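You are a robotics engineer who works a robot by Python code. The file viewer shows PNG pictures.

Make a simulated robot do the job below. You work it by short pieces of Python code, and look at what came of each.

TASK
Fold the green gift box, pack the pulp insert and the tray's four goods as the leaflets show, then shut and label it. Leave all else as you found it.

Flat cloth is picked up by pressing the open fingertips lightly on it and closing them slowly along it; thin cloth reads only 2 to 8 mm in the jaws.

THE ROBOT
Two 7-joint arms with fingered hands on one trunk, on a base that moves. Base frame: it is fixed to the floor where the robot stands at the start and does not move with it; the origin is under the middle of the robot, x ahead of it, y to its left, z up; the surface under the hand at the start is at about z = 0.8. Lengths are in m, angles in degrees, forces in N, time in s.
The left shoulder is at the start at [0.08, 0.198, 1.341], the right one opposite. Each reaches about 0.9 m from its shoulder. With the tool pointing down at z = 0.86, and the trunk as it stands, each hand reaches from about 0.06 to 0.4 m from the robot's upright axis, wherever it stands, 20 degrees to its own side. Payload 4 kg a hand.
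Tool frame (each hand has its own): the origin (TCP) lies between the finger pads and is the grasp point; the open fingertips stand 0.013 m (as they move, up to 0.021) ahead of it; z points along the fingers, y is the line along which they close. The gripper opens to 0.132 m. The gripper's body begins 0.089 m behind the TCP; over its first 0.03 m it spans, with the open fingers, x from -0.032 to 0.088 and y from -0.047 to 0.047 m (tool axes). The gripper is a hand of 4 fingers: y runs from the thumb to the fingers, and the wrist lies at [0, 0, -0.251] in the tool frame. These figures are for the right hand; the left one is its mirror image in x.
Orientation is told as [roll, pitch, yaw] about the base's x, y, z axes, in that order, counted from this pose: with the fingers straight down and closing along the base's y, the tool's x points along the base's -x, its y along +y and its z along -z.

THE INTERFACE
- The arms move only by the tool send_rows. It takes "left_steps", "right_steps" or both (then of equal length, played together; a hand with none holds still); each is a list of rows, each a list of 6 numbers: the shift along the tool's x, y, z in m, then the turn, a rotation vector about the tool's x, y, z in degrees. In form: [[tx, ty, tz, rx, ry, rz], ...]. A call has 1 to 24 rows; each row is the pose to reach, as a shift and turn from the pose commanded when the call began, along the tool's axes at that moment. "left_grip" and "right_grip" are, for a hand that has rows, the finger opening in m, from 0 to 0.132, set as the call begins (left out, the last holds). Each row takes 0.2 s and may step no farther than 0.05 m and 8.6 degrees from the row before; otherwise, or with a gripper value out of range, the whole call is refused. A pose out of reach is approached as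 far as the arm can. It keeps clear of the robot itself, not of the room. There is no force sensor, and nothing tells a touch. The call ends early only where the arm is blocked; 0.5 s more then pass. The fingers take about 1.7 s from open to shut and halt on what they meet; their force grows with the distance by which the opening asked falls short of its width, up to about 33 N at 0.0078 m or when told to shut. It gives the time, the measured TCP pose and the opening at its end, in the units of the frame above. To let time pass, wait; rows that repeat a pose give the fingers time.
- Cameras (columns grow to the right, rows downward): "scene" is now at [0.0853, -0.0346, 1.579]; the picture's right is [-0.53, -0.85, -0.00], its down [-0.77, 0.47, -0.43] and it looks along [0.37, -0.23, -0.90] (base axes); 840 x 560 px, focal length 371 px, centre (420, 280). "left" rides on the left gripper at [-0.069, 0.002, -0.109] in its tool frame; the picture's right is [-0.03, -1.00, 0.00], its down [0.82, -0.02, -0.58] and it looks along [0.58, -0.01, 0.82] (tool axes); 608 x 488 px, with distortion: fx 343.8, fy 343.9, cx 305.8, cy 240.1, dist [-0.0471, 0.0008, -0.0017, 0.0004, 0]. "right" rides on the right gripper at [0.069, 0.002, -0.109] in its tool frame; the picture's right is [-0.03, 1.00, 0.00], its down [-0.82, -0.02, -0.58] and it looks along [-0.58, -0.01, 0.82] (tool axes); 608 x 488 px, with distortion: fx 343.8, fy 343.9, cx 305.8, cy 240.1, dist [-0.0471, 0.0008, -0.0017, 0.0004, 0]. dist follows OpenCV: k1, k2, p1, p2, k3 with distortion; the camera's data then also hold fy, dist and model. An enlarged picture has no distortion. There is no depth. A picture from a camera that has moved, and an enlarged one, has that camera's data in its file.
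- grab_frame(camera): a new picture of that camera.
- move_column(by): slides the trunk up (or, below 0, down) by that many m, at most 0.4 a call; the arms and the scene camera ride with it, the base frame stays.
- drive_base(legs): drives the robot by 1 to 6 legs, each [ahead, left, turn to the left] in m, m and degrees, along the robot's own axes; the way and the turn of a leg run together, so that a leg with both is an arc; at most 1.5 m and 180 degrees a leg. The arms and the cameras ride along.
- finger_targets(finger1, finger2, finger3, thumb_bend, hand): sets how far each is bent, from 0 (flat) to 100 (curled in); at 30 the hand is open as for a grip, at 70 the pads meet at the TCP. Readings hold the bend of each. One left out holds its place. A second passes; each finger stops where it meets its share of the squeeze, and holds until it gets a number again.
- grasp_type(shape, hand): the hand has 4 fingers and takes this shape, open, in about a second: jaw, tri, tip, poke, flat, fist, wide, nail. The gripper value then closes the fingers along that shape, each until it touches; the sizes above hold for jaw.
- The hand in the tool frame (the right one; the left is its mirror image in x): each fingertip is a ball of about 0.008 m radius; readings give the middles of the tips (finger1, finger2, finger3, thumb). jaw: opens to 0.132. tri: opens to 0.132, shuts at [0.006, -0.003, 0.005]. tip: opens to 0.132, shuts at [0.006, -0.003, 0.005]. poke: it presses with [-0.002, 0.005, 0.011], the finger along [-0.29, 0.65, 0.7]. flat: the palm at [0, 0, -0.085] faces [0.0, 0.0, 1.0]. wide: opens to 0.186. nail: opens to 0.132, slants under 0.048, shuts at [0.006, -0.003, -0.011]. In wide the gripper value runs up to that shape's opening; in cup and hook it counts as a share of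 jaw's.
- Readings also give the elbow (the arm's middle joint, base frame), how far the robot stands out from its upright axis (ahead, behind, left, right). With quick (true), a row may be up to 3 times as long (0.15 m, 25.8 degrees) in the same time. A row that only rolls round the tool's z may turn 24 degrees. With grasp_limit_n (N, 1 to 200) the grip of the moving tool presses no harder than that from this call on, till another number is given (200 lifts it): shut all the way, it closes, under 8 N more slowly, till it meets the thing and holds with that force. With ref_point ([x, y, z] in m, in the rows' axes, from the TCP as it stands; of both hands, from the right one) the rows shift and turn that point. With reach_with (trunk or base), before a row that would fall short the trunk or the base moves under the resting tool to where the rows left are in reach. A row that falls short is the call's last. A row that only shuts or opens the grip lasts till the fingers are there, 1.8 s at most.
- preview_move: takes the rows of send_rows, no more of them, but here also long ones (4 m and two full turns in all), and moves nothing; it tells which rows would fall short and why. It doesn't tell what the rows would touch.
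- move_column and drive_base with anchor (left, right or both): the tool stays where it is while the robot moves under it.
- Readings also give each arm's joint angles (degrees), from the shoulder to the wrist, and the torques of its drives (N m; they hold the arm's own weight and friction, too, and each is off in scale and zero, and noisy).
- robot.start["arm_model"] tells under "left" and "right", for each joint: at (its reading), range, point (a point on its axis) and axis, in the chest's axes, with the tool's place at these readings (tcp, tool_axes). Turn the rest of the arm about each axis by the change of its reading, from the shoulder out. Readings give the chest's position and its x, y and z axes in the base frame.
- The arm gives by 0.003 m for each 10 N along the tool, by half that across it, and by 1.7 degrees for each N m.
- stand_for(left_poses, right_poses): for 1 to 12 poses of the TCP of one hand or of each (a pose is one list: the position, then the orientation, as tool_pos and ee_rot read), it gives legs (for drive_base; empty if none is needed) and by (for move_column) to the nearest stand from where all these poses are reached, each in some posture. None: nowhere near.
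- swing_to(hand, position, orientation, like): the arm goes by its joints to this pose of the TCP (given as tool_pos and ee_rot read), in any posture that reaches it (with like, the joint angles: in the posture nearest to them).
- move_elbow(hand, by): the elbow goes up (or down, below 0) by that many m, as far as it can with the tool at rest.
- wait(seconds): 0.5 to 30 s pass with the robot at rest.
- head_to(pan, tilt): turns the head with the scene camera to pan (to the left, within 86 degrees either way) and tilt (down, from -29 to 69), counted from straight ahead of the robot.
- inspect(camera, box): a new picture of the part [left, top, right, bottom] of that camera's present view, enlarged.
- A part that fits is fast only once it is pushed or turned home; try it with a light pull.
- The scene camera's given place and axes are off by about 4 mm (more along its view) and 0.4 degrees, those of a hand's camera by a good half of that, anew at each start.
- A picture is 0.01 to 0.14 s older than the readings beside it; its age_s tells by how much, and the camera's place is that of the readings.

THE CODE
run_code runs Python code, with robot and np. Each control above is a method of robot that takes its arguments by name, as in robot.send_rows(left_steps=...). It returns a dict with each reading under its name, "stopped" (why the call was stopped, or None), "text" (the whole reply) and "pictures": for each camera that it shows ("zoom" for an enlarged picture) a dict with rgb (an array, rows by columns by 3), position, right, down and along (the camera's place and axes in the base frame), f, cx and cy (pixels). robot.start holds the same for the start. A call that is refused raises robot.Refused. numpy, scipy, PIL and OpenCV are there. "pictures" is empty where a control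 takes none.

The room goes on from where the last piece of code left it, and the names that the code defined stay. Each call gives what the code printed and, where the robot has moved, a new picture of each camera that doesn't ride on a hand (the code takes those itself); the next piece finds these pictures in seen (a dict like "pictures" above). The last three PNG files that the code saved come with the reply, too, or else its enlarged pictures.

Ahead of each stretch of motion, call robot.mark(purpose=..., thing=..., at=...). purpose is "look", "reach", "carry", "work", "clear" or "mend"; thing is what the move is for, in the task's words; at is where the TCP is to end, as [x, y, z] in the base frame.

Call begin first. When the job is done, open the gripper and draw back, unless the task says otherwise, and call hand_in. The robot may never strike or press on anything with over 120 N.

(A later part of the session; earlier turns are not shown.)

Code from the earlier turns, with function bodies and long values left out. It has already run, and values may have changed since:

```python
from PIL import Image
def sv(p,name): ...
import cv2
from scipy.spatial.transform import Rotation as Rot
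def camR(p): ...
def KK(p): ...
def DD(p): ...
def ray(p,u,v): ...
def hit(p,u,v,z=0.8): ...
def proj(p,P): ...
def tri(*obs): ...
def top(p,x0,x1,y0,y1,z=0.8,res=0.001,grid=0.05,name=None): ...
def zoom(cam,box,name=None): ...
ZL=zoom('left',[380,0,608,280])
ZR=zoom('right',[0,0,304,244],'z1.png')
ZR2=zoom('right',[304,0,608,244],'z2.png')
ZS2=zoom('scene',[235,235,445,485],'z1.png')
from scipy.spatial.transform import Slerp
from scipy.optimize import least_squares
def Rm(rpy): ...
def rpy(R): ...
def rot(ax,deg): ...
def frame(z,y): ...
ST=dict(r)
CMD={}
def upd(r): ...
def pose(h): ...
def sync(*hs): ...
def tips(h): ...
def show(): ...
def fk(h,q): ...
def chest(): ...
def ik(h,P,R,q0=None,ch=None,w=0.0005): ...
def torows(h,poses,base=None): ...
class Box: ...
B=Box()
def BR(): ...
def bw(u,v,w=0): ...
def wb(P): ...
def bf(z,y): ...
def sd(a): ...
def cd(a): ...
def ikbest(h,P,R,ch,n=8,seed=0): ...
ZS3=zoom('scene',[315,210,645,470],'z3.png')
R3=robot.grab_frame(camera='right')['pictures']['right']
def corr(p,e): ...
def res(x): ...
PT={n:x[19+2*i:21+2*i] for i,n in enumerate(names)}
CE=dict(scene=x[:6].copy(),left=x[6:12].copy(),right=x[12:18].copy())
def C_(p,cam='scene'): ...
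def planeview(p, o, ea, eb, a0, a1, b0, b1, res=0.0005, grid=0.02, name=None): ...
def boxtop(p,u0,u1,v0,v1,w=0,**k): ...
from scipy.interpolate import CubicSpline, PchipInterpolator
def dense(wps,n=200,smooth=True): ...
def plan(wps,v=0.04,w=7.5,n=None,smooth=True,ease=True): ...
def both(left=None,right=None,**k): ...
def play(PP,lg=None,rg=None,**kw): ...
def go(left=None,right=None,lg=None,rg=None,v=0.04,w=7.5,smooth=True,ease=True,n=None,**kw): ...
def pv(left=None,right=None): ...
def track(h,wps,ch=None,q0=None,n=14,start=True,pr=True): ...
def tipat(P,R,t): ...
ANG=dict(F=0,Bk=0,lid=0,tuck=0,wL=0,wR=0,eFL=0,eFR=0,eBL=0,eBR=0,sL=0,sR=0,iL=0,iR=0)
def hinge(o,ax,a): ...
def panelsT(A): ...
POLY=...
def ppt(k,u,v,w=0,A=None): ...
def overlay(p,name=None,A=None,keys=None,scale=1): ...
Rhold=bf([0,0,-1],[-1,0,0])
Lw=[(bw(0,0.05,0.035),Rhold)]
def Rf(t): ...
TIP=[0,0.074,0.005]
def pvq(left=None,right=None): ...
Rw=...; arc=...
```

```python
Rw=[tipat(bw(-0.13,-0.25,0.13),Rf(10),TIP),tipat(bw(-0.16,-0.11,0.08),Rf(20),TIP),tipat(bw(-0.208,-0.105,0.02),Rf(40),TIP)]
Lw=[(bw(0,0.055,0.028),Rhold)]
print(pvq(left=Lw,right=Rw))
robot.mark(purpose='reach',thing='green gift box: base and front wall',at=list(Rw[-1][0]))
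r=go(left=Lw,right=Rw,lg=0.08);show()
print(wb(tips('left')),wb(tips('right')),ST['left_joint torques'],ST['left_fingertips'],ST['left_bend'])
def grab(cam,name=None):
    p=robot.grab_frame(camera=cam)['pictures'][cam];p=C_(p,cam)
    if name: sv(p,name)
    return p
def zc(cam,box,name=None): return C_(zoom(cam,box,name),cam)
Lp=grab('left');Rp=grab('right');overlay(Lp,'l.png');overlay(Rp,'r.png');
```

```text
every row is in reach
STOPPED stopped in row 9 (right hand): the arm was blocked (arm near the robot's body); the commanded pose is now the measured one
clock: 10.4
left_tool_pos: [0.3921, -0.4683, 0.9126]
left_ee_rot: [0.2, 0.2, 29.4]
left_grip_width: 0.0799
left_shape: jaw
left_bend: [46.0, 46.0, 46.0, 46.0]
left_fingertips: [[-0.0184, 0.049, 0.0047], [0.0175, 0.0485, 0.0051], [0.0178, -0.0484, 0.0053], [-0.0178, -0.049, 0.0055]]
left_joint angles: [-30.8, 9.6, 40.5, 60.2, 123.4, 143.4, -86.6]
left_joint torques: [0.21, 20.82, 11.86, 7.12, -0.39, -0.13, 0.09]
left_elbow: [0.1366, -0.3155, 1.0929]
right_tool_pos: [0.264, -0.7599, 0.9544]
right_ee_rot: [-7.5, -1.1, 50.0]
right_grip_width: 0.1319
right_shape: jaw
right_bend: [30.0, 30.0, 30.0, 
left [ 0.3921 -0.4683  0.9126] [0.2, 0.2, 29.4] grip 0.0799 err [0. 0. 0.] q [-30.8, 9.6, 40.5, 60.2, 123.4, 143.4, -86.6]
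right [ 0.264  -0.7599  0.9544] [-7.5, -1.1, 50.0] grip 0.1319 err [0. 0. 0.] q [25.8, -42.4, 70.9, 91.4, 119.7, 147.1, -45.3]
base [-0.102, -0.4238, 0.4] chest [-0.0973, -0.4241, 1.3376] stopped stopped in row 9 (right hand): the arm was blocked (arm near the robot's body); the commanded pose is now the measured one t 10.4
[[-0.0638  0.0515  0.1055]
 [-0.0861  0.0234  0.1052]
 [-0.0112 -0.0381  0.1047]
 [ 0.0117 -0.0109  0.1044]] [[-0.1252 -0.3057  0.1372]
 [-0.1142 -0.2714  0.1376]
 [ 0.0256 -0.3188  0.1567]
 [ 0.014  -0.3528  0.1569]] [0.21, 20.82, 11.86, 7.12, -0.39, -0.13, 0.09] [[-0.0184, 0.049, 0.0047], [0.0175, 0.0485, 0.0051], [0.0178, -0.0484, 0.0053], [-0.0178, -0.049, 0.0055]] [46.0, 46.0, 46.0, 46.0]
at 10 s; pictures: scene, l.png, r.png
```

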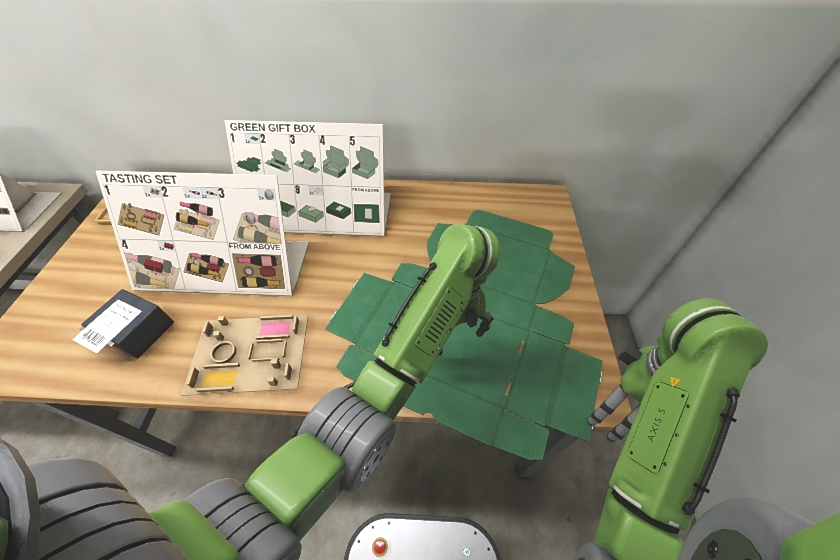

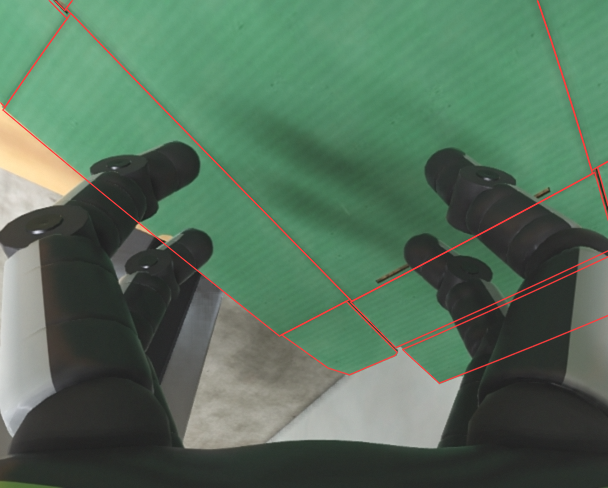

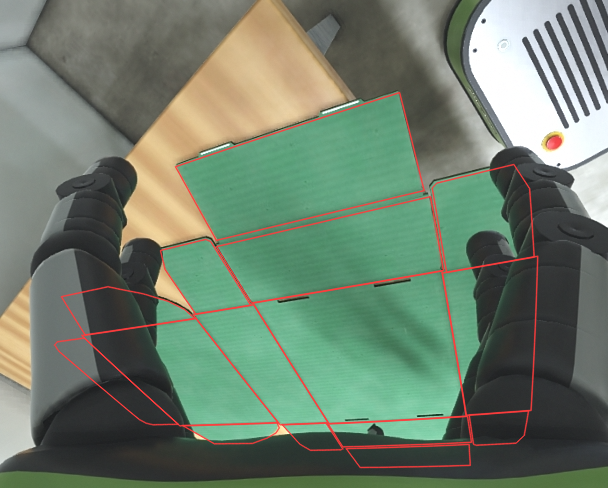

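```python
Rw=[(np.array([0.335,-0.70,0.905]),Rf(8)),(np.array([0.33,-0.60,0.88]),Rf(15)),(np.array([0.285,-0.545,0.875]),Rf(28)),tipat(bw(-0.208,-0.105,0.02),Rf(40),TIP)]
Lw=[(bw(0,0.055,0.020),Rhold)]
print(Rw[-1][0]);track('right',Rw,n=8);print(pvq(left=Lw,right=Rw))
```

```text
[ 0.2425 -0.5292  0.8739]
0.0000 [ 26. -42.  71.  91. 120. 147. -45.] elb [-0.02 -0.62  1.08] wr [ 0.24 -0.74  1.2 ]
0.0000 [ 21. -34.  65.  86. 124. 142. -43.] elb [ 0.   -0.63  1.07] wr [ 0.27 -0.73  1.18]
0.0000 [ 16. -29.  61.  84. 127. 137. -42.] elb [ 0.02 -0.63  1.07] wr [ 0.3  -0.71  1.16]
0.0000 [ 10. -29.  57.  86. 129. 133. -38.] elb [ 0.01 -0.62  1.06] wr [ 0.3  -0.67  1.15]
0.0000 [  0. -31.  51.  92. 131. 126. -24.] elb [-0.01 -0.62  1.05] wr [ 0.28 -0.62  1.13]
0.0000 [-10. -32.  47.  96. 130. 120. -11.] elb [-0.03 -0.62  1.04] wr [ 0.26 -0.57  1.12]
0.0000 [-22. -37.  43. 104. 127. 112.   4.] elb [-0.06 -0.64  1.04] wr [ 0.21 -0.52  1.11]
0.0000 [-36. -42.  38. 110. 120. 107.  21.] elb [-0.09 -0.67  1.04] wr [ 0.15 -0.49  1.09]
0.0000 [-53. -46.  33. 112. 108. 107.  38.] elb [-0.09 -0.72  1.05] wr [ 0.09 -0.47  1.07]
every row is in reach
at 10 s; pictures: scene
```

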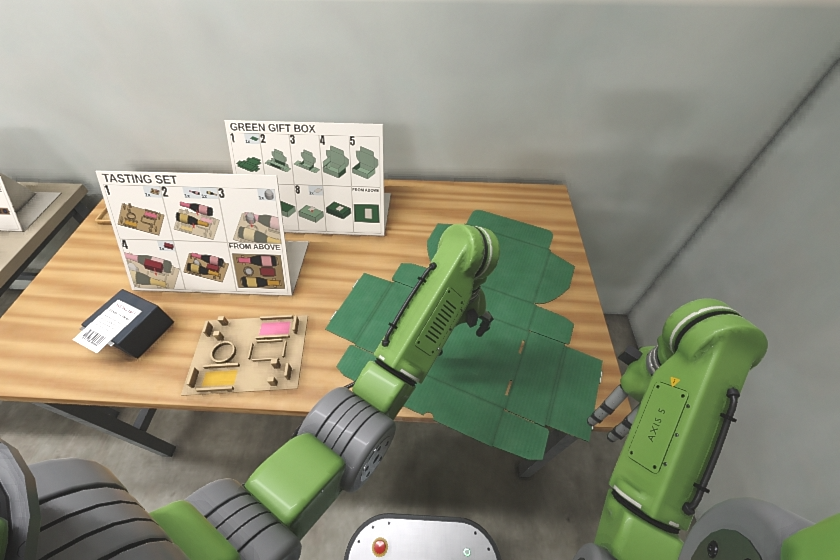

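```python
r=go(left=Lw,right=Rw);show()
print(wb(tips('left')),wb(tips('right')),ST['left_joint torques'])
Lp=grab('left');Rp=grab('right');overlay(Lp,'l.png');overlay(Rp,'r.png');
```

```text
left [ 0.4448 -0.4366  0.824 ] [0.0, -0.2, 68.2] grip 0.0799 err [ 0.     -0.      0.0015] q [-24.8, 23.5, 16.4, 56.3, 139.8, 118.3, -37.1]
right [ 0.2426 -0.5271  0.8746] [-39.8, -0.1, 68.3] grip 0.1319 err [0.0001 0.0021 0.0007] q [-53.7, -45.1, 32.8, 112.8, 107.1, 107.9, 37.8]
base [-0.102, -0.4238, 0.4] chest [-0.0971, -0.4228, 1.3374] stopped None t 13.6
[[-0.0488  0.0738  0.0169]
 [-0.0486  0.0379  0.0163]
 [ 0.0483  0.0369  0.0161]
 [ 0.0492  0.0725  0.0161]] [[-0.2093 -0.1209  0.021 ]
 [-0.2094 -0.0849  0.0206]
 [-0.0948 -0.0856  0.1155]
 [-0.0956 -0.1215  0.1161]] [0.5, 22.22, 11.67, 7.14, -0.33, -0.09, 0.11]
at 14 s; pictures: scene, l.png, r.png
```

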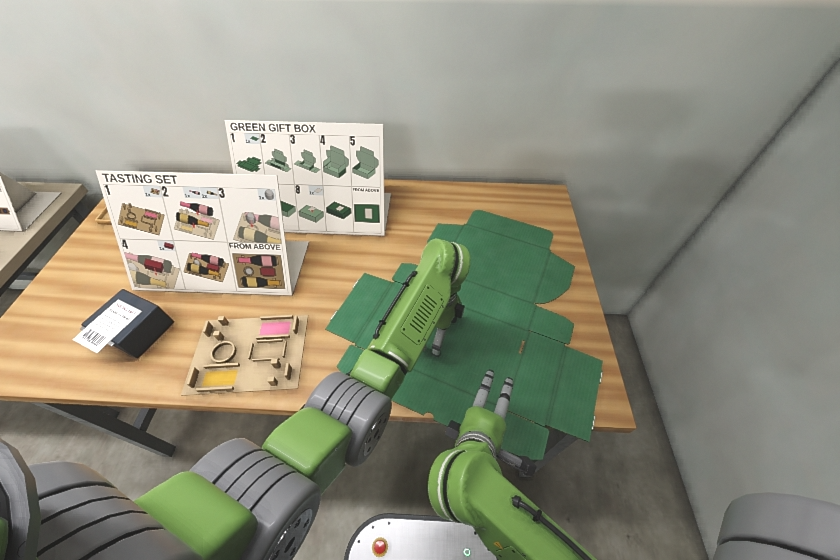

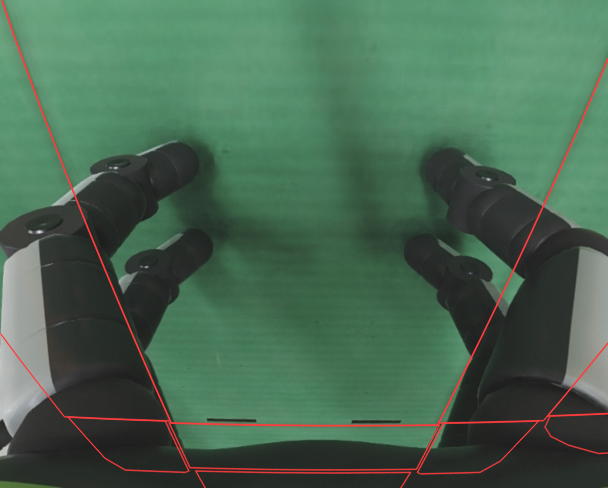

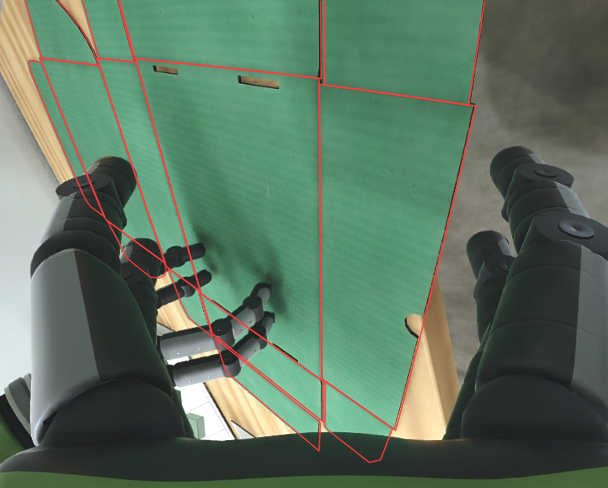

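```python
def jac(h):
    q=np.array(ST[h+'_joint angles'],float);c,C=chest();p,R,_=fk(h,q);J=[]
    for i in range(7):
        d=q.copy();d[i]+=0.01;p2,R2,_=fk(h,d);J.append(np.r_[C@(p2-p),C@Rot.from_matrix(R2@R.T).as_rotvec()]/np.radians(0.01))
    return np.array(J)
tq0=np.array(ST['left_joint torques'])
robot.mark(purpose='work',thing='green gift box: hold the base, fold the front wall up',at=list(tipat(ppt('F',-0.176,-0.105,-0.011,dict(F=115)),Rf(26),TIP)[0]))
r=go(left=[(bw(0,0.055,0.009),Rhold)],right=[tipat(bw(-0.203,-0.105,-0.012),Rf(40),TIP),tipat(bw(-0.178,-0.105,-0.017),Rf(40),TIP)],v=0.015);show()
print(wb(tips('left')),wb(tips('right')),np.array(ST['left_joint torques'])-tq0,ST['left_fingertips'],ST['left_bend']);print(jac('left')[:,2])
Lp=grab('left');Rp=grab('right');overlay(Lp,'l.png');overlay(Rp,'r.png');
```

```text
left [ 0.4454 -0.4359  0.8178] [0.0, -0.1, 68.6] grip 0.0796 err [0.0006 0.0007 0.0063] q [-24.7, 24.5, 15.1, 55.2, 141.1, 116.4, -35.8]
right [ 0.269  -0.5393  0.8374] [-39.6, 0.0, 68.4] grip 0.132 err [-0.0014  0.0008  0.0005] q [-45.0, -40.5, 28.0, 107.7, 114.6, 95.4, 39.8]
base [-0.102, -0.4237, 0.4] chest [-0.1008, -0.4217, 1.3376] stopped None t 15.1
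[[-0.0487  0.0743  0.0106]
 [-0.0482  0.0384  0.0102]
 [ 0.0487  0.0381  0.01  ]
 [ 0.0493  0.0737  0.0098]] [[-0.1825 -0.1226 -0.0177]
 [-0.1819 -0.0858 -0.0167]
 [-0.0656 -0.0872  0.078 ]
 [-0.0663 -0.1231  0.0787]] [-0.23 -6.63 -3.45 -3.1   0.23  0.12 -0.05] [[-0.0184, 0.049, 0.0047], [0.0175, 0.0485, 0.0051], [0.0178, -0.0484, 0.0053], [-0.0178, -0.049, 0.0055]] [46.0, 46.0, 46.0, 46.0]
[-0.      0.5125  0.4426  0.3075  0.0001 -0.0003  0.    ]
at 15 s; pictures: scene, l.png, r.png
```

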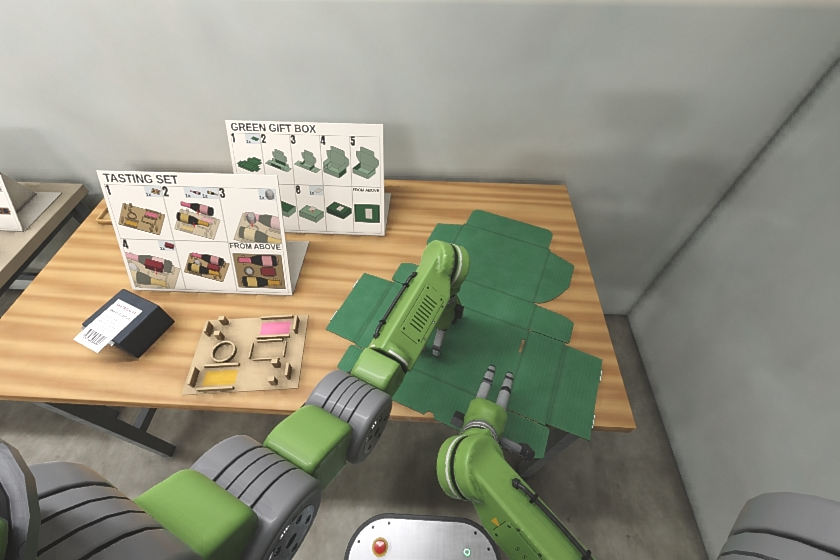

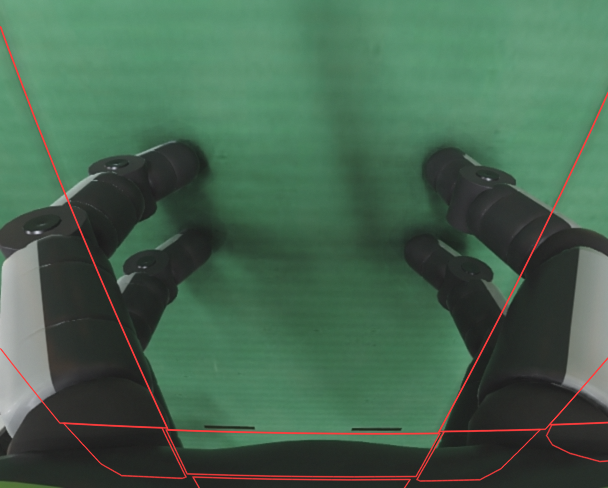

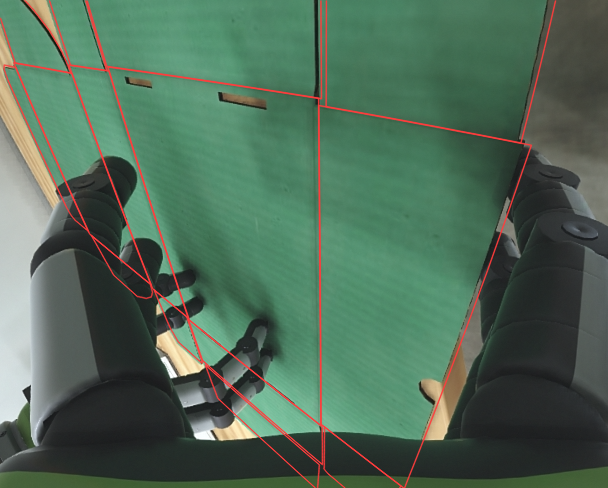

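```python
def toolhit(h,p,u,v,x):
    P,R=pose(h);o,d=ray(p,u,v);o=R.T@(o-P);d=R.T@d;return o+d*(x-o[0])/d[0]
for n,uv in dict(PIP=(42,222),DIP=(119,163),DIPr=(486,176),PIPr=(566,237)).items(): print('L .08',n,toolhit('left',Lp,*uv,-0.029))
print('tip',toolhit('left',Lp,180,160,-0.018))
for n,uv in dict(PIP=(577,229),DIP=(548,172),DIPl=(83,183)).items(): print('R .132',n,toolhit('right',Rp,*uv,0.029))
```

```text
L .08 PIP [-0.029   0.0594 -0.0486]
L .08 DIP [-0.029   0.0568 -0.0172]
L .08 DIPr [-0.029  -0.0466 -0.0206]
L .08 PIPr [-0.029  -0.0512 -0.0503]
tip [-0.018   0.0501  0.0121]
R .132 PIP [ 0.029   0.0573 -0.0511]
R .132 DIP [ 0.029   0.0678 -0.0218]
R .132 DIPl [ 0.029  -0.0671 -0.022 ]
at 15 s; pictures: none, as the robot has not moved
```

```python
arc=[tipat(ppt('F',-0.102-rr,-0.105,-d,dict(F=a)),Rf(t),TIP) for a,rr,d,t in [(15,.078,.019,40),(30,.075,.015,40),(45,.074,.012,40),(60,.073,.011,37),(75,.072,.011,34),(90,.072,.011,31),(102,.072,.011,29),(112,.072,.011,28)]]
print(pvq(right=arc))
r=go(right=arc,v=0.018);show()
print(wb(tips('left')),wb(tips('right')))
Lp=grab('left');Rp=grab('right');overlay(Rp,'r.png',A=dict(F=112),keys=['base','F','eFR','sR']);Z=zc('scene',[315,250,615,470]);overlay(Z,'z1.png',A=dict(F=112));
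```

```text
every row is in reach
left [ 0.4455 -0.4362  0.818 ] [0.1, -0.1, 68.6] grip 0.0812 err [0.0007 0.0004 0.0065] q [-24.7, 24.7, 15.1, 55.0, 140.9, 116.6, -35.9]
right [ 0.3665 -0.5746  0.9122] [-27.8, 0.0, 68.5] grip 0.1317 err [-0.      0.0032  0.001 ] q [-17.4, -29.2, 44.1, 100.2, 125.8, 113.1, -2.4]
base [-0.102, -0.4237, 0.4] chest [-0.1003, -0.4216, 1.3376] stopped None t 17.7
[[-0.0472  0.0736  0.0107]
 [-0.0504  0.0376  0.0092]
 [ 0.0489  0.0378  0.0101]
 [ 0.0483  0.0731  0.0088]] [[-0.0844 -0.1199  0.0702]
 [-0.0856 -0.0837  0.0705]
 [ 0.0455 -0.0844  0.1396]
 [ 0.0451 -0.1203  0.1404]]
at 18 s; pictures: scene, r.png, z1.png
```

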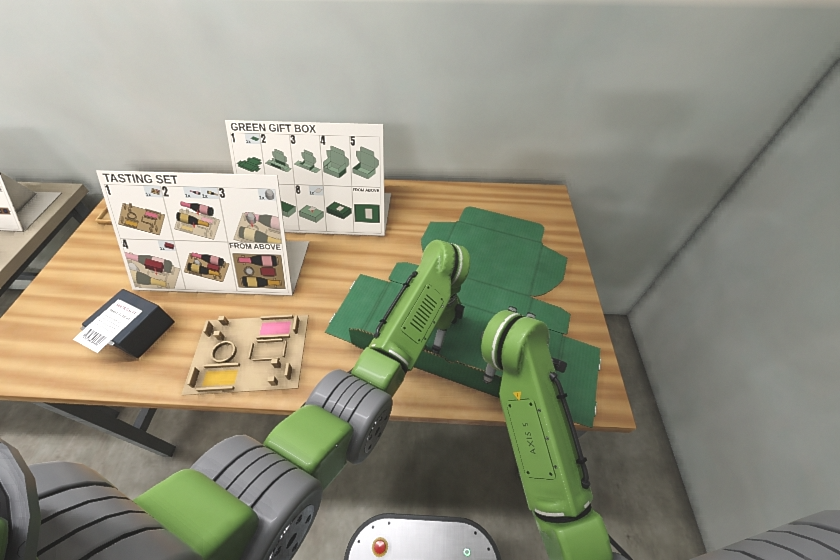

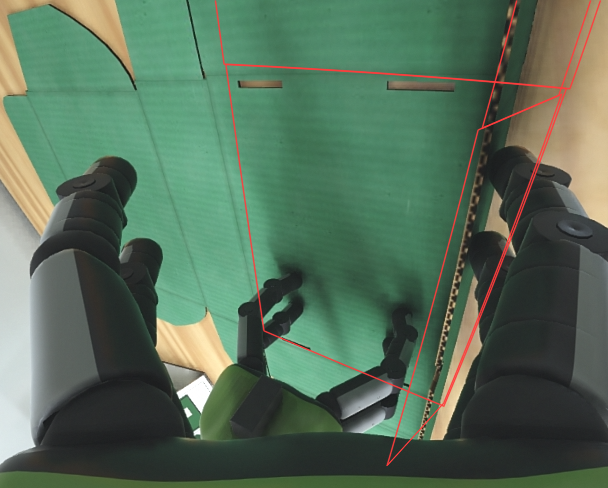

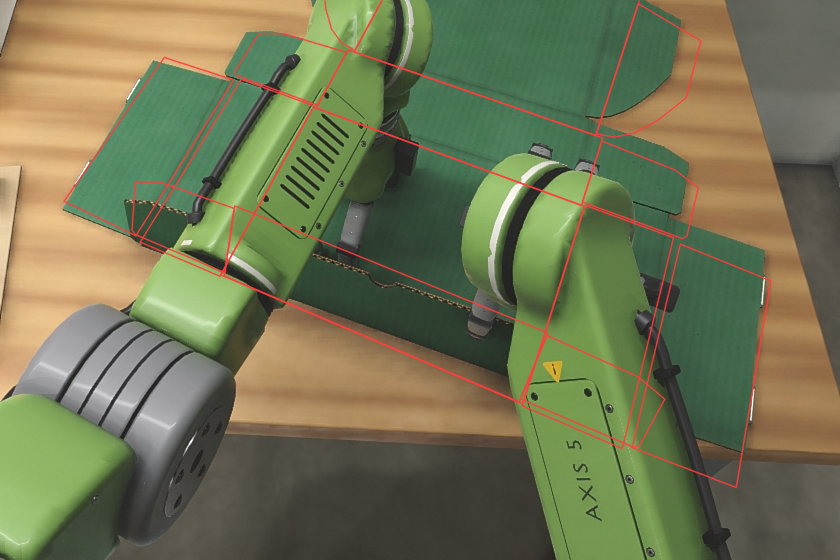

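```python
def fit(obs,free=(),pose_free=True,commit=True,pr=True,zfree=False):
    # obs: (pic,panel,(u,v[,w]),(px,py)) points, or (pic,panel,((u,v),(u,v)),(px,py)) pixel on a line
    c0=B.c.copy();p0=B.psi;A0=dict(ANG)
    def setx(x):
        B.c=c0+np.array([x[0],x[1],x[3] if zfree else 0]);B.psi=p0+x[2]
        for i,k in enumerate(free): ANG[k]=x[4+i]
    def f(x):
        setx(x);out=[]
        for p,k,m,px in obs:
            if np.ndim(m)==1:
                P=ppt(k,*m);d=np.linalg.norm(P-p['position']);out+=list((proj(p,P)[0]-px)*d/p['f']*1000)
            else:
                a,b=ppt(k,*m[0]),ppt(k,*m[1]);o,d=ray(p,*px);n=np.cross(b-a,d);n/=np.linalg.norm(n);out.append(n@(a-o)*1000)
        wp=1 if pose_free else 1e4
        return np.r_[out,x[:2]*5*wp,x[2]*0.02*wp,x[3]*5,(x[4:]-[A0[k] for k in free])*0.005]
    s=least_squares(f,np.r_[0,0,0,0,[ANG[k] for k in free]],x_scale=np.r_[.001,.001,.3,.001,np.ones(len(free))]);setx(s.x)
    if pr: print('c',B.c,'psi %.1f'%B.psi,{k:round(float(ANG[k]),1) for k in free},'res mm',s.fun[:-4-len(free)].round(1))
    if not commit: B.c=c0;B.psi=p0;ANG.update(A0)
ANG['F']=100
TOPF=((-.185,-.1,-.001),(-.185,.1,-.001))
fit([(Z,'iL',(.096,.3115),(155,61)),(Z,'iR',(.096,-.3115),(765,250)),(Z,'iR',(-.096,-.3115),(741,451)),
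     (Rp,'base',(.104,-.1385),(204,78)),(Rp,'base',(.073,-.1345),(239,84)),(Rp,'base',(.037,-.1345),(282,85)),(Rp,'base',(-.037,-.1345),(388,85)),(Rp,'base',(-.073,-.1345),(454,88)),
     (Rp,'F',TOPF,(465,255)),(Rp,'F',TOPF,(442,350)),(Z,'F',TOPF,(430,295)),(Z,'F',TOPF,(340,262))],free=['F'])
overlay(Rp,'r.png',keys=['base','F','eFR','sR']);overlay(Z,'z1.png');print(wb(tips('right')),wb(tips('left')),ST['right_joint torques']);sv(Lp,'l.png')
```

```text
c [ 0.4372 -0.4896  0.8025] psi -18.1 {'F': 94.8} res mm [-0.3 -2.7  0.1 -1.1  3.5  0.5  0.4  0.9 -0.7  0.6 -0.7  0.1  1.5  1.2  1.7  0.3  0.1  0.5 -1.   0.3]
[[-0.1036 -0.117   0.0702]
 [-0.1028 -0.0808  0.0705]
 [ 0.0281 -0.089   0.1396]
 [ 0.0256 -0.1248  0.1404]] [[-0.0553  0.0741  0.0107]
 [-0.0606  0.0383  0.0092]
 [ 0.0386  0.0328  0.0101]
 [ 0.04    0.0681  0.0088]] [0.81, 5.61, 9.96, 5.34, -0.6, -1.17, -0.12]
at 18 s; pictures: r.png, z1.png, l.png
```

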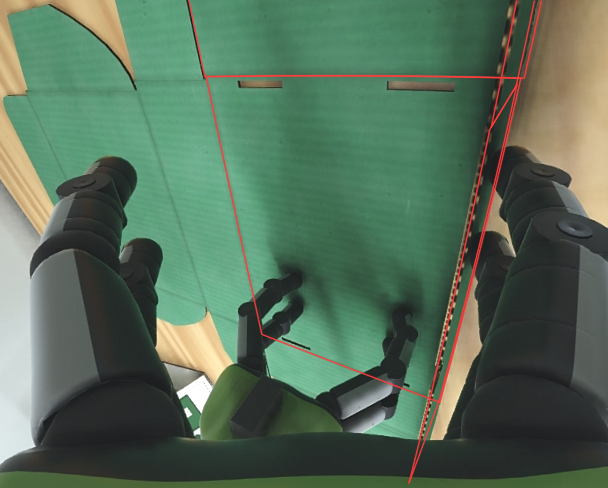

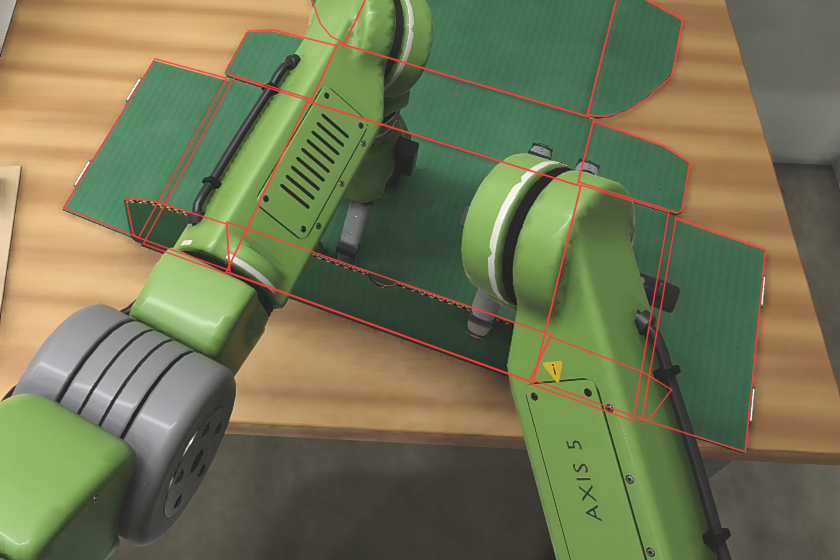

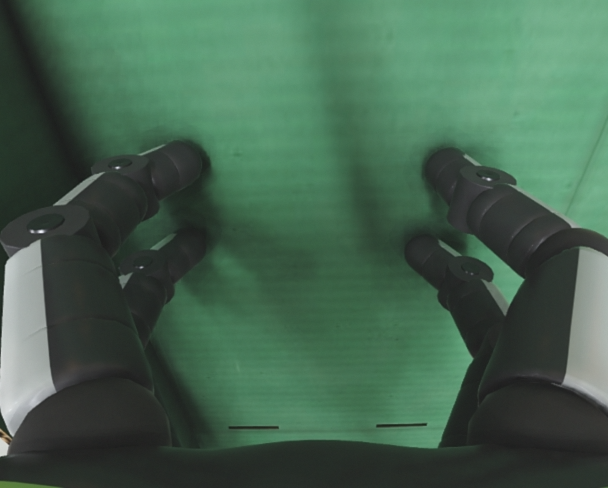

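```python
tqA=np.array(ST['right_joint torques'])
robot.mark(purpose='clear',thing='green gift box: front wall',at=list(tipat(bw(-0.165,-0.11,0.085),Rf(22),TIP)[0]))
r=go(right=[tipat(bw(-0.135,-0.10,0.071),CMD['right'][1],TIP),tipat(bw(-0.165,-0.11,0.085),Rf(22),TIP)],v=0.025);show()
print(tqA,ST['right_joint torques'])
Lp=grab('left');Rp=grab('right');overlay(Rp,'r.png',keys=['base','F','eFR','sR']);Z=zc('scene',[315,250,615,470]);overlay(Z,'z1.png');
```

```text
left [ 0.4459 -0.4364  0.8181] [-0.1, -0.1, 68.5] grip 0.0811 err [0.0011 0.0002 0.0066] q [-24.7, 24.4, 15.2, 55.3, 140.9, 116.5, -35.9]
right [ 0.3087 -0.562   0.9199] [-22.1, -0.1, 71.6] grip 0.1317 err [-0.001   0.0017  0.    ] q [-19.9, -37.7, 48.7, 105.9, 123.9, 122.7, -8.2]
base [-0.1019, -0.4238, 0.4] chest [-0.0981, -0.4231, 1.3388] stopped None t 19.0
[ 0.81  5.61  9.96  5.34 -0.6  -1.17 -0.12] [-0.19, 3.93, 9.59, 5.06, -0.29, -0.25, -0.11]
at 19 s; pictures: scene, r.png, z1.png
```

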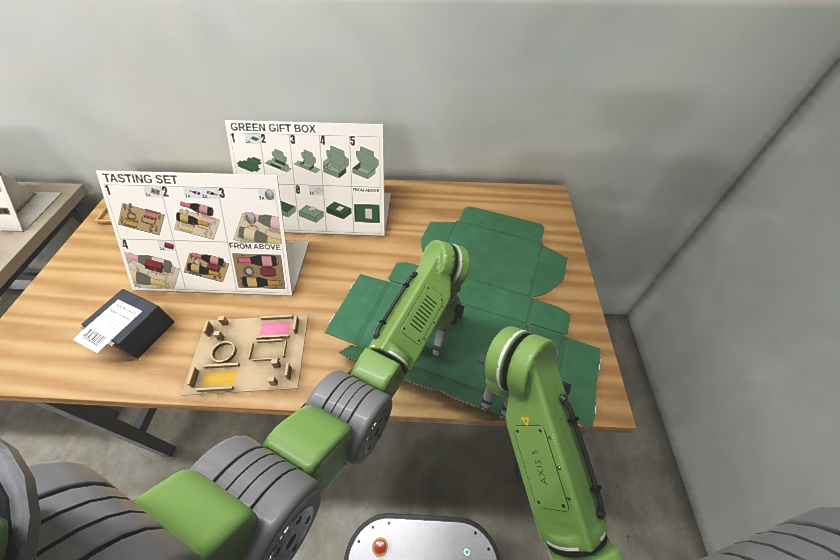

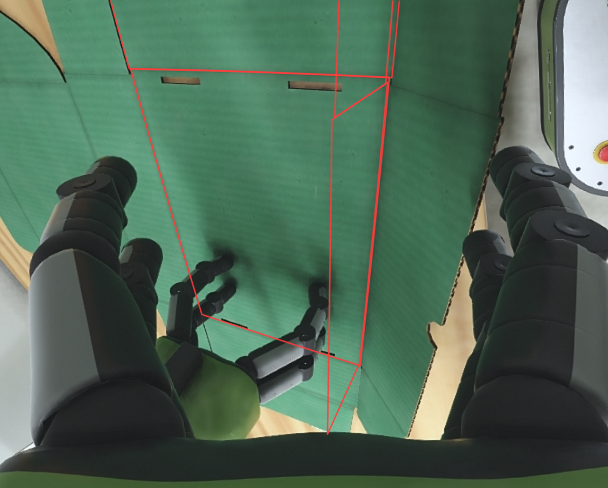

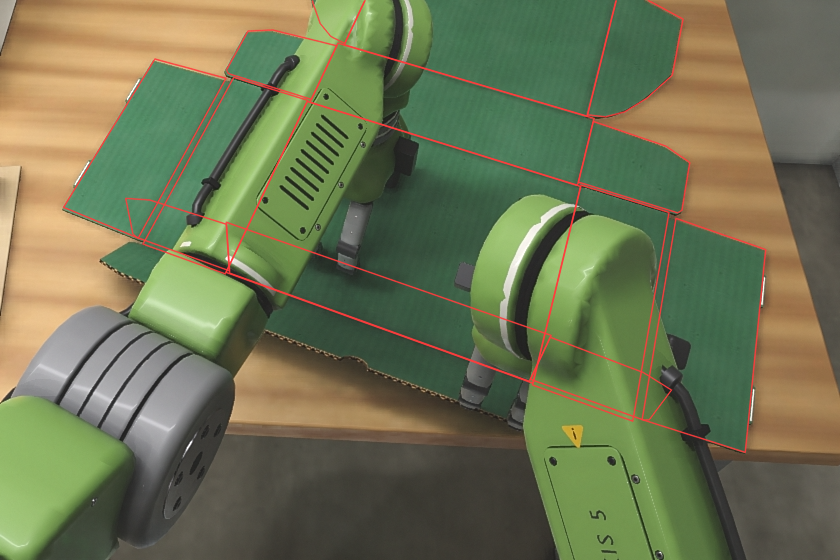

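```python
fit([(Rp,'F',TOPF,(519,20)),(Rp,'F',TOPF,(477,205)),(Rp,'F',TOPF,(418,400)),(Z,'F',TOPF,(300,344)),(Z,'F',TOPF,(430,390))],free=['F'],pose_free=False)
print(wb(tips('right')))
J=jac('right');print(J)
```

```text
c [ 0.4372 -0.4896  0.8025] psi -18.1 {'F': 45.5} res mm [ 2.6 -0.3 -0.3 -1.6  0.1]
[[-0.1668 -0.1255  0.0841]
 [-0.1656 -0.0902  0.0845]
 [-0.029  -0.0913  0.1404]
 [-0.0295 -0.1272  0.1412]]
[[ 0.0576 -0.3277  0.0002  0.0006 -0.0006 -1.    ]
 [ 0.3921  0.1438  0.3278  0.3436 -0.9391  0.0008]
 [ 0.2673  0.0982  0.4304  0.3436 -0.9391  0.0008]
 [ 0.119   0.0439  0.3629  0.3436 -0.9391  0.0008]
 [-0.0581  0.2357 -0.0523  0.8373  0.3067  0.4527]
 [-0.1795  0.0926 -0.0812  0.5585  0.7183 -0.4148]
 [ 0.     -0.      0.      0.3587 -0.1173 -0.9261]]
at 19 s; pictures: none, as the robot has not moved
```

```python
Rhold=bf([0,0,-1],[-1,0,0])
def TP(g): return [0,g/2+0.008,0.005]
Lw=[(CMD['left'][0]+[0,0,0.015],CMD['left'][1]),(bw(0.048,0.02,0.024),Rhold),(bw(0.048,0.02,0.0075),Rhold)]
Rw=[tipat(bw(-0.195,-0.10,0.075),Rf(30),TP(0.10)),tipat(bw(-0.182,-0.095,0.045),Rf(38),TP(0.06))]
Rw[-1]=tipat(bw(-0.185,-0.095,0.042),Rf(38),TP(0.05))
print(pvq(left=Lw,right=Rw));track('left',Lw,n=2)
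print(Rw, CMD['right'][0])
```

```text
every row is in reach
0.0000 [-25.  25.  14.  54. 142. 115. -35.] elb [ 0.17 -0.31  1.08] wr [ 0.44 -0.44  1.06]
0.0000 [-26.  34.  10.  47. 144. 112. -30.] elb [ 0.19 -0.33  1.11] wr [ 0.47 -0.46  1.08]
0.0000 [-27.  50.  -1.  32. 151.  97. -20.] elb [ 0.23 -0.35  1.15] wr [ 0.49 -0.49  1.06]
[(array([ 0.2662, -0.5389,  0.9108]), array([[-0.3106, -0.8232,  0.4753],
       [-0.9506,  0.269 , -0.1553],
       [ 0.    , -0.5   , -0.866 ]])), (array([ 0.2537, -0.5296,  0.8688]), array([[-0.3106, -0.749 ,  0.5852],
       [-0.9506,  0.2447, -0.1912],
       [ 0.    , -0.6157, -0.788 ]]))] [ 0.3097 -0.5637  0.9199]
at 19 s; pictures: scene
```

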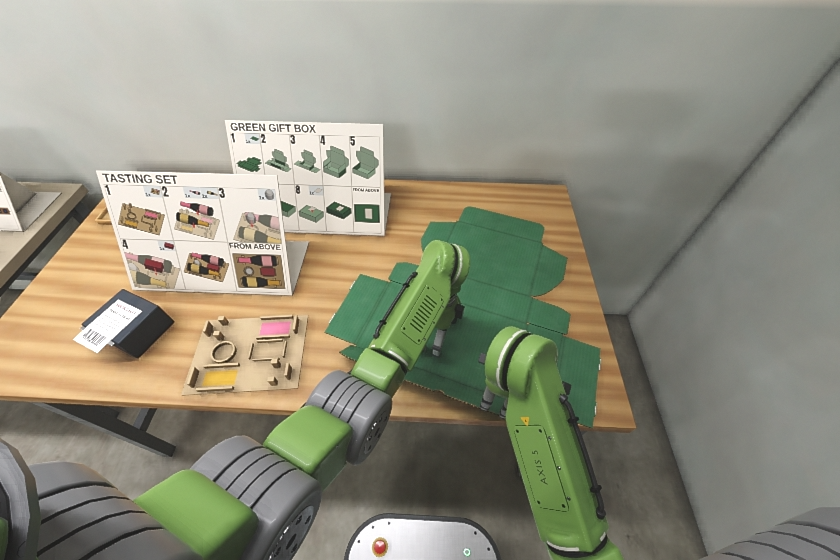

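```python
robot.mark(purpose='work',thing='green gift box: overfold the front wall',at=list(tipat(ppt('F',-0.174,-0.095,-0.011,dict(F=85)),Rf(38),TP(0.05))[0]))
r=go(left=Lw,right=Rw,rg=0.05,v=0.02);show();t0=np.array(ST['right_joint torques']);print(ST['left_joint torques'],t0,ST['right_fingertips'])
def farc(angs,tilt=38,v=-0.095): return [tipat(ppt('F',-0.174,v,-0.011,dict(F=a)),Rf(tilt),TP(0.05)) for a in angs]
if not r['stopped']:
    r=go(right=farc([45,60,72,85]),v=0.018);show();t1=np.array(ST['right_joint torques']);print(t1,t1-t0);print(jac('right')[:,:3]@BR())
print(wb(tips('right')),wb(tips('left')))
Rp=grab('right');overlay(Rp,'r.png',A=dict(F=85),keys=['base','F','eFR','sR']);Z=zc('scene',[315,250,615,470]);overlay(Z,'z1.png',A=dict(F=85));
```

```text
left [ 0.4903 -0.4866  0.8175] [-0.1, -0.1, 71.7] grip 0.0808 err [ 0.0012 -0.0011  0.0075] q [-27.3, 47.7, 1.0, 34.3, 149.4, 99.7, -21.8]
right [ 0.2542 -0.5286  0.8696] [-37.8, 0.0, 71.6] grip 0.0484 err [0.0005 0.001  0.0008] q [-48.0, -43.6, 30.8, 113.9, 113.6, 102.4, 32.8]
base [-0.102, -0.4237, 0.4] chest [-0.0995, -0.4224, 1.3384] stopped None t 20.8
[0.05, 17.91, 7.49, 3.75, -0.13, -0.57, 0.12] [-0.02 -0.14  7.02  5.72 -0.51 -0.54 -0.16] [[0.0181, 0.0284, 0.0057], [-0.0189, 0.0286, 0.0055], [-0.0178, -0.0286, 0.0053], [0.0177, -0.0343, 0.0049]]
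left [ 0.4902 -0.4868  0.8178] [0.2, 0.1, 71.9] grip 0.0812 err [ 0.0011 -0.0013  0.0078] q [-27.3, 48.3, 0.7, 33.7, 149.6, 99.6, -21.8]
right [ 0.3161 -0.5487  0.8975] [-37.8, 0.0, 71.8] grip 0.0504 err [-0.001   0.0016  0.0009] q [-32.1, -38.1, 34.6, 111.4, 120.9, 99.5, 17.2]
base [-0.102, -0.4238, 0.4] chest [-0.0998, -0.4223, 1.3383] stopped None t 22.5
[ 0.43  3.79  9.75  6.19 -0.95 -1.28 -0.17] [ 0.45  3.93  2.73  0.47 -0.44 -0.74 -0.01]
[[ 0.1714 -0.2965  0.0004]
 [ 0.2808  0.34    0.3215]
 [ 0.1963  0.2382  0.425 ]
 [ 0.0881  0.1074  0.3991]
 [-0.1452  0.1679 -0.1136]
 [-0.1644 -0.064  -0.1275]
 [ 0.     -0.      0.    ]]
[[-0.1205 -0.1112  0.0686]
 [-0.1211 -0.0757  0.0686]
 [-0.0684 -0.0761  0.1114]
 [-0.0675 -0.1119  0.1108]] [[0.0013 0.038  0.0098]
 [0.0022 0.0006 0.0099]
 [0.0986 0.0011 0.0102]
 [0.0973 0.0366 0.0085]]
at 23 s; pictures: scene, r.png, z1.png
```

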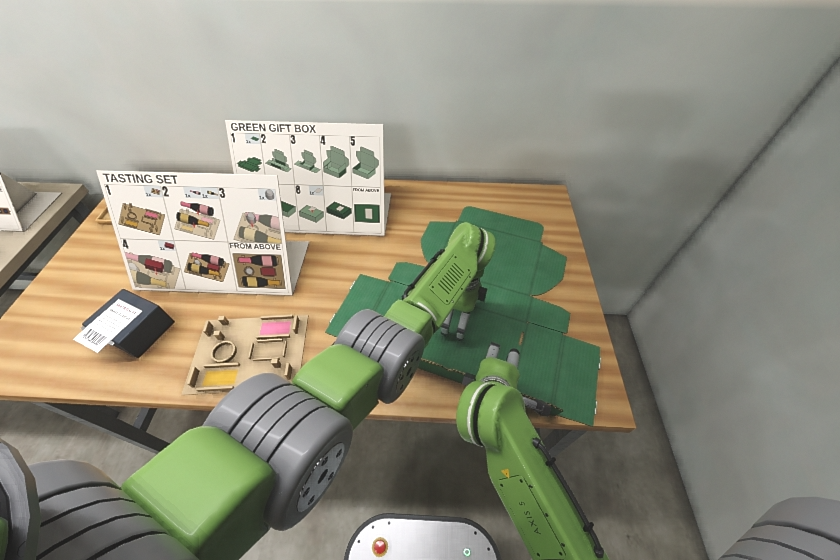

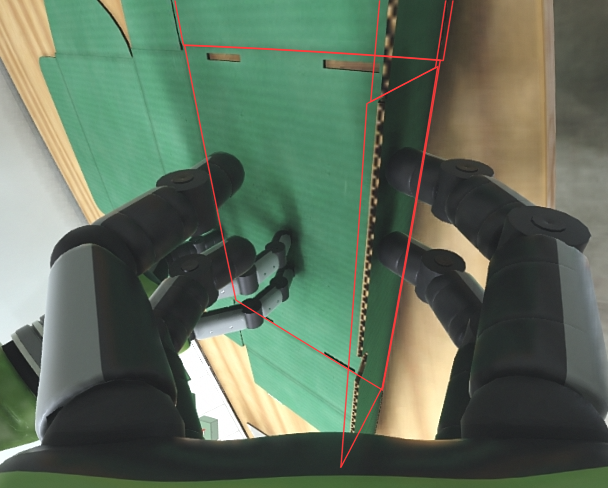

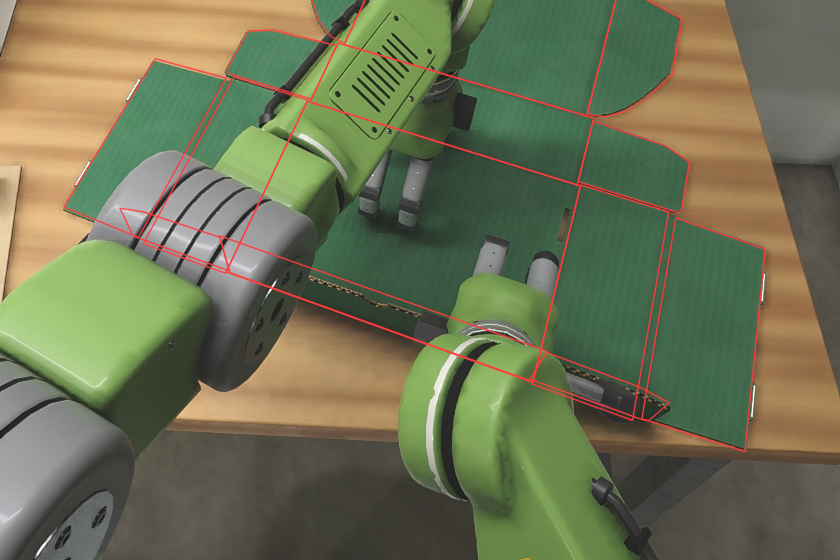

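```python
def farc(angs,tilt=38,v=-0.095): return [tipat(ppt('F',-0.174,v,-0.009,dict(F=a)),Rf(tilt),TP(0.05)) for a in angs]
robot.mark(purpose='work',thing='green gift box: overfold the front wall',at=list(farc([142])[0][0]))
r=go(right=farc([97,110]),v=0.018,ease=False);t2=np.array(ST['right_joint torques']);print(t2-t0,pose('right')[0]-CMD['right'][0])
Rp1=grab('right');overlay(Rp1,'r1.png',A=dict(F=110),keys=['base','F','eFR','sR'])
if abs((t2-t0)[5])<1.6 and not r['stopped']:
    r=go(right=farc([122,132,142]),v=0.018,ease=False);t3=np.array(ST['right_joint torques']);print(t3-t0)
show();print(wb(tips('right')),wb(tips('left')))
Rp=grab('right');overlay(Rp,'r.png',A=dict(F=142),keys=['base','F','eFR','sR']);Z=zc('scene',[315,250,615,470]);overlay(Z,'z1.png',A=dict(F=142));
```

```text
[ 0.65  5.56  3.65  0.67 -0.19 -0.95  0.09] [-0.0012  0.0011  0.    ]
[ 0.14  5.29  1.95 -0.22 -0.3  -0.68  0.13]
left [ 0.4901 -0.4864  0.8174] [0.1, 0.1, 71.8] grip 0.0793 err [ 0.001  -0.0009  0.0074] q [-27.3, 48.4, 0.6, 33.6, 149.6, 99.3, -21.6]
right [ 0.3829 -0.5698  0.8805] [-37.7, -0.2, 71.9] grip 0.0494 err [0.0011 0.0016 0.0041] q [-20.7, -28.3, 32.8, 102.2, 129.5, 91.6, 11.1]
base [-0.102, -0.4237, 0.4] chest [-0.0993, -0.4224, 1.3383] stopped None t 24.7
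[[-0.0495 -0.1112  0.0538]
 [-0.0497 -0.075   0.0555]
 [ 0.0017 -0.0755  0.0945]
 [ 0.0026 -0.1113  0.0937]] [[0.0025 0.0371 0.0096]
 [0.0007 0.0014 0.0096]
 [0.0963 0.0018 0.0099]
 [0.0985 0.0372 0.0091]]
at 25 s; pictures: scene, r1.png, r.png, z1.png
```

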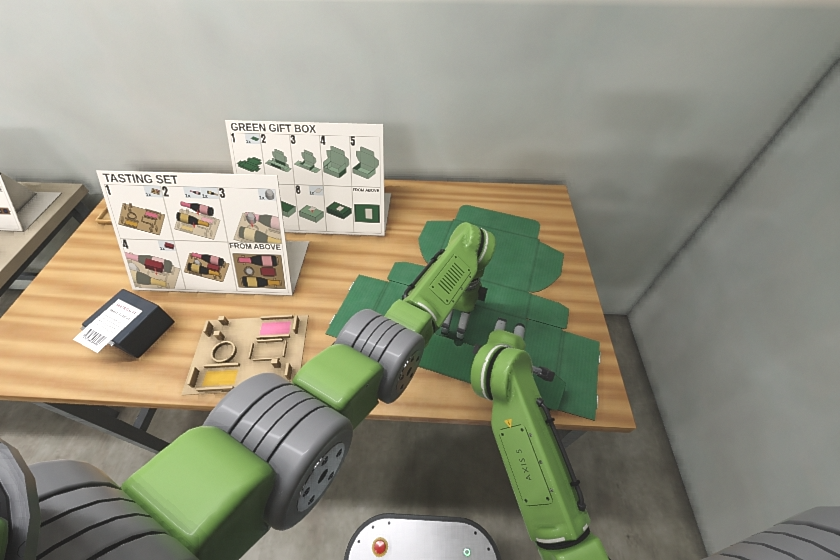

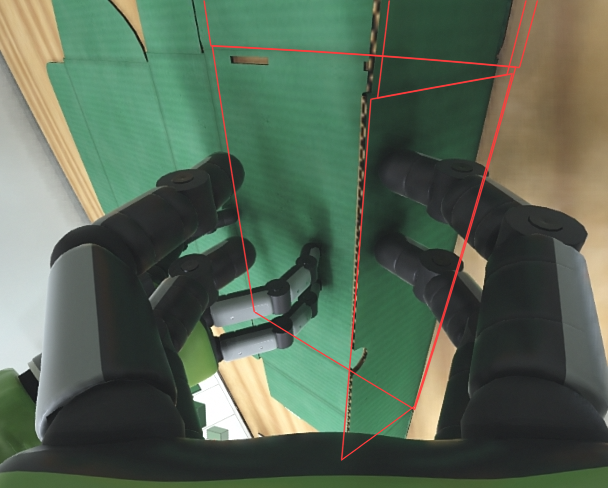

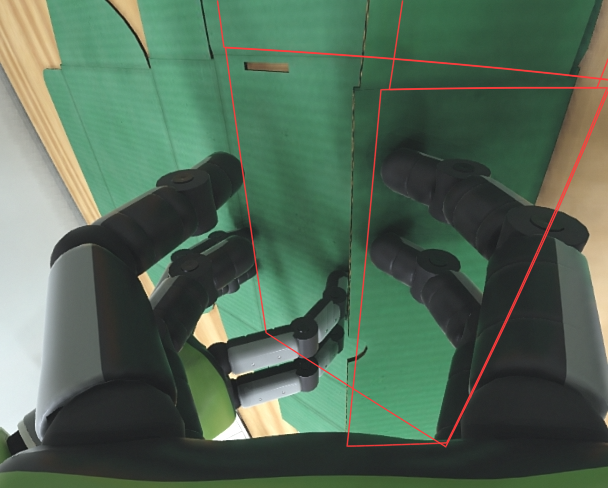

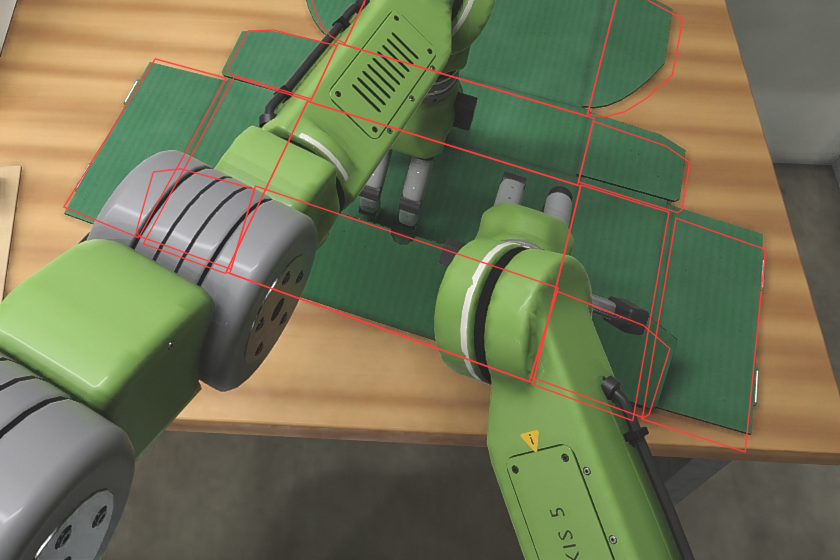

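```python
Rw=[tipat(bw(-0.085,-0.095,0.074),Rf(36),TP(0.05)),tipat(bw(-0.122,-0.098,0.083),Rf(30),TP(0.05)),tipat(bw(-0.13,-0.11,0.105),Rf(22),TP(0.05))]
robot.mark(purpose='clear',thing='green gift box: front wall',at=list(Rw[-1][0]))
r=go(right=Rw,v=0.025);show()
Rp=grab('right');sv(Rp,'r.png');Z=zc('scene',[315,250,615,470],'z1.png');
```

```text
left [ 0.4902 -0.4865  0.8176] [0.2, 0.0, 71.7] grip 0.0808 err [ 0.0011 -0.001   0.0076] q [-27.3, 48.5, 0.6, 33.5, 149.4, 99.5, -21.8]
right [ 0.3062 -0.5636  0.9254] [-21.8, -0.2, 71.8] grip 0.0495 err [-0.0006 -0.0009  0.0009] q [-20.0, -37.7, 48.5, 107.3, 122.9, 124.6, -9.7]
base [-0.1019, -0.4238, 0.4] chest [-0.0988, -0.4239, 1.3377] stopped None t 26.4
at 26 s; pictures: scene, r.png, z1.png
```

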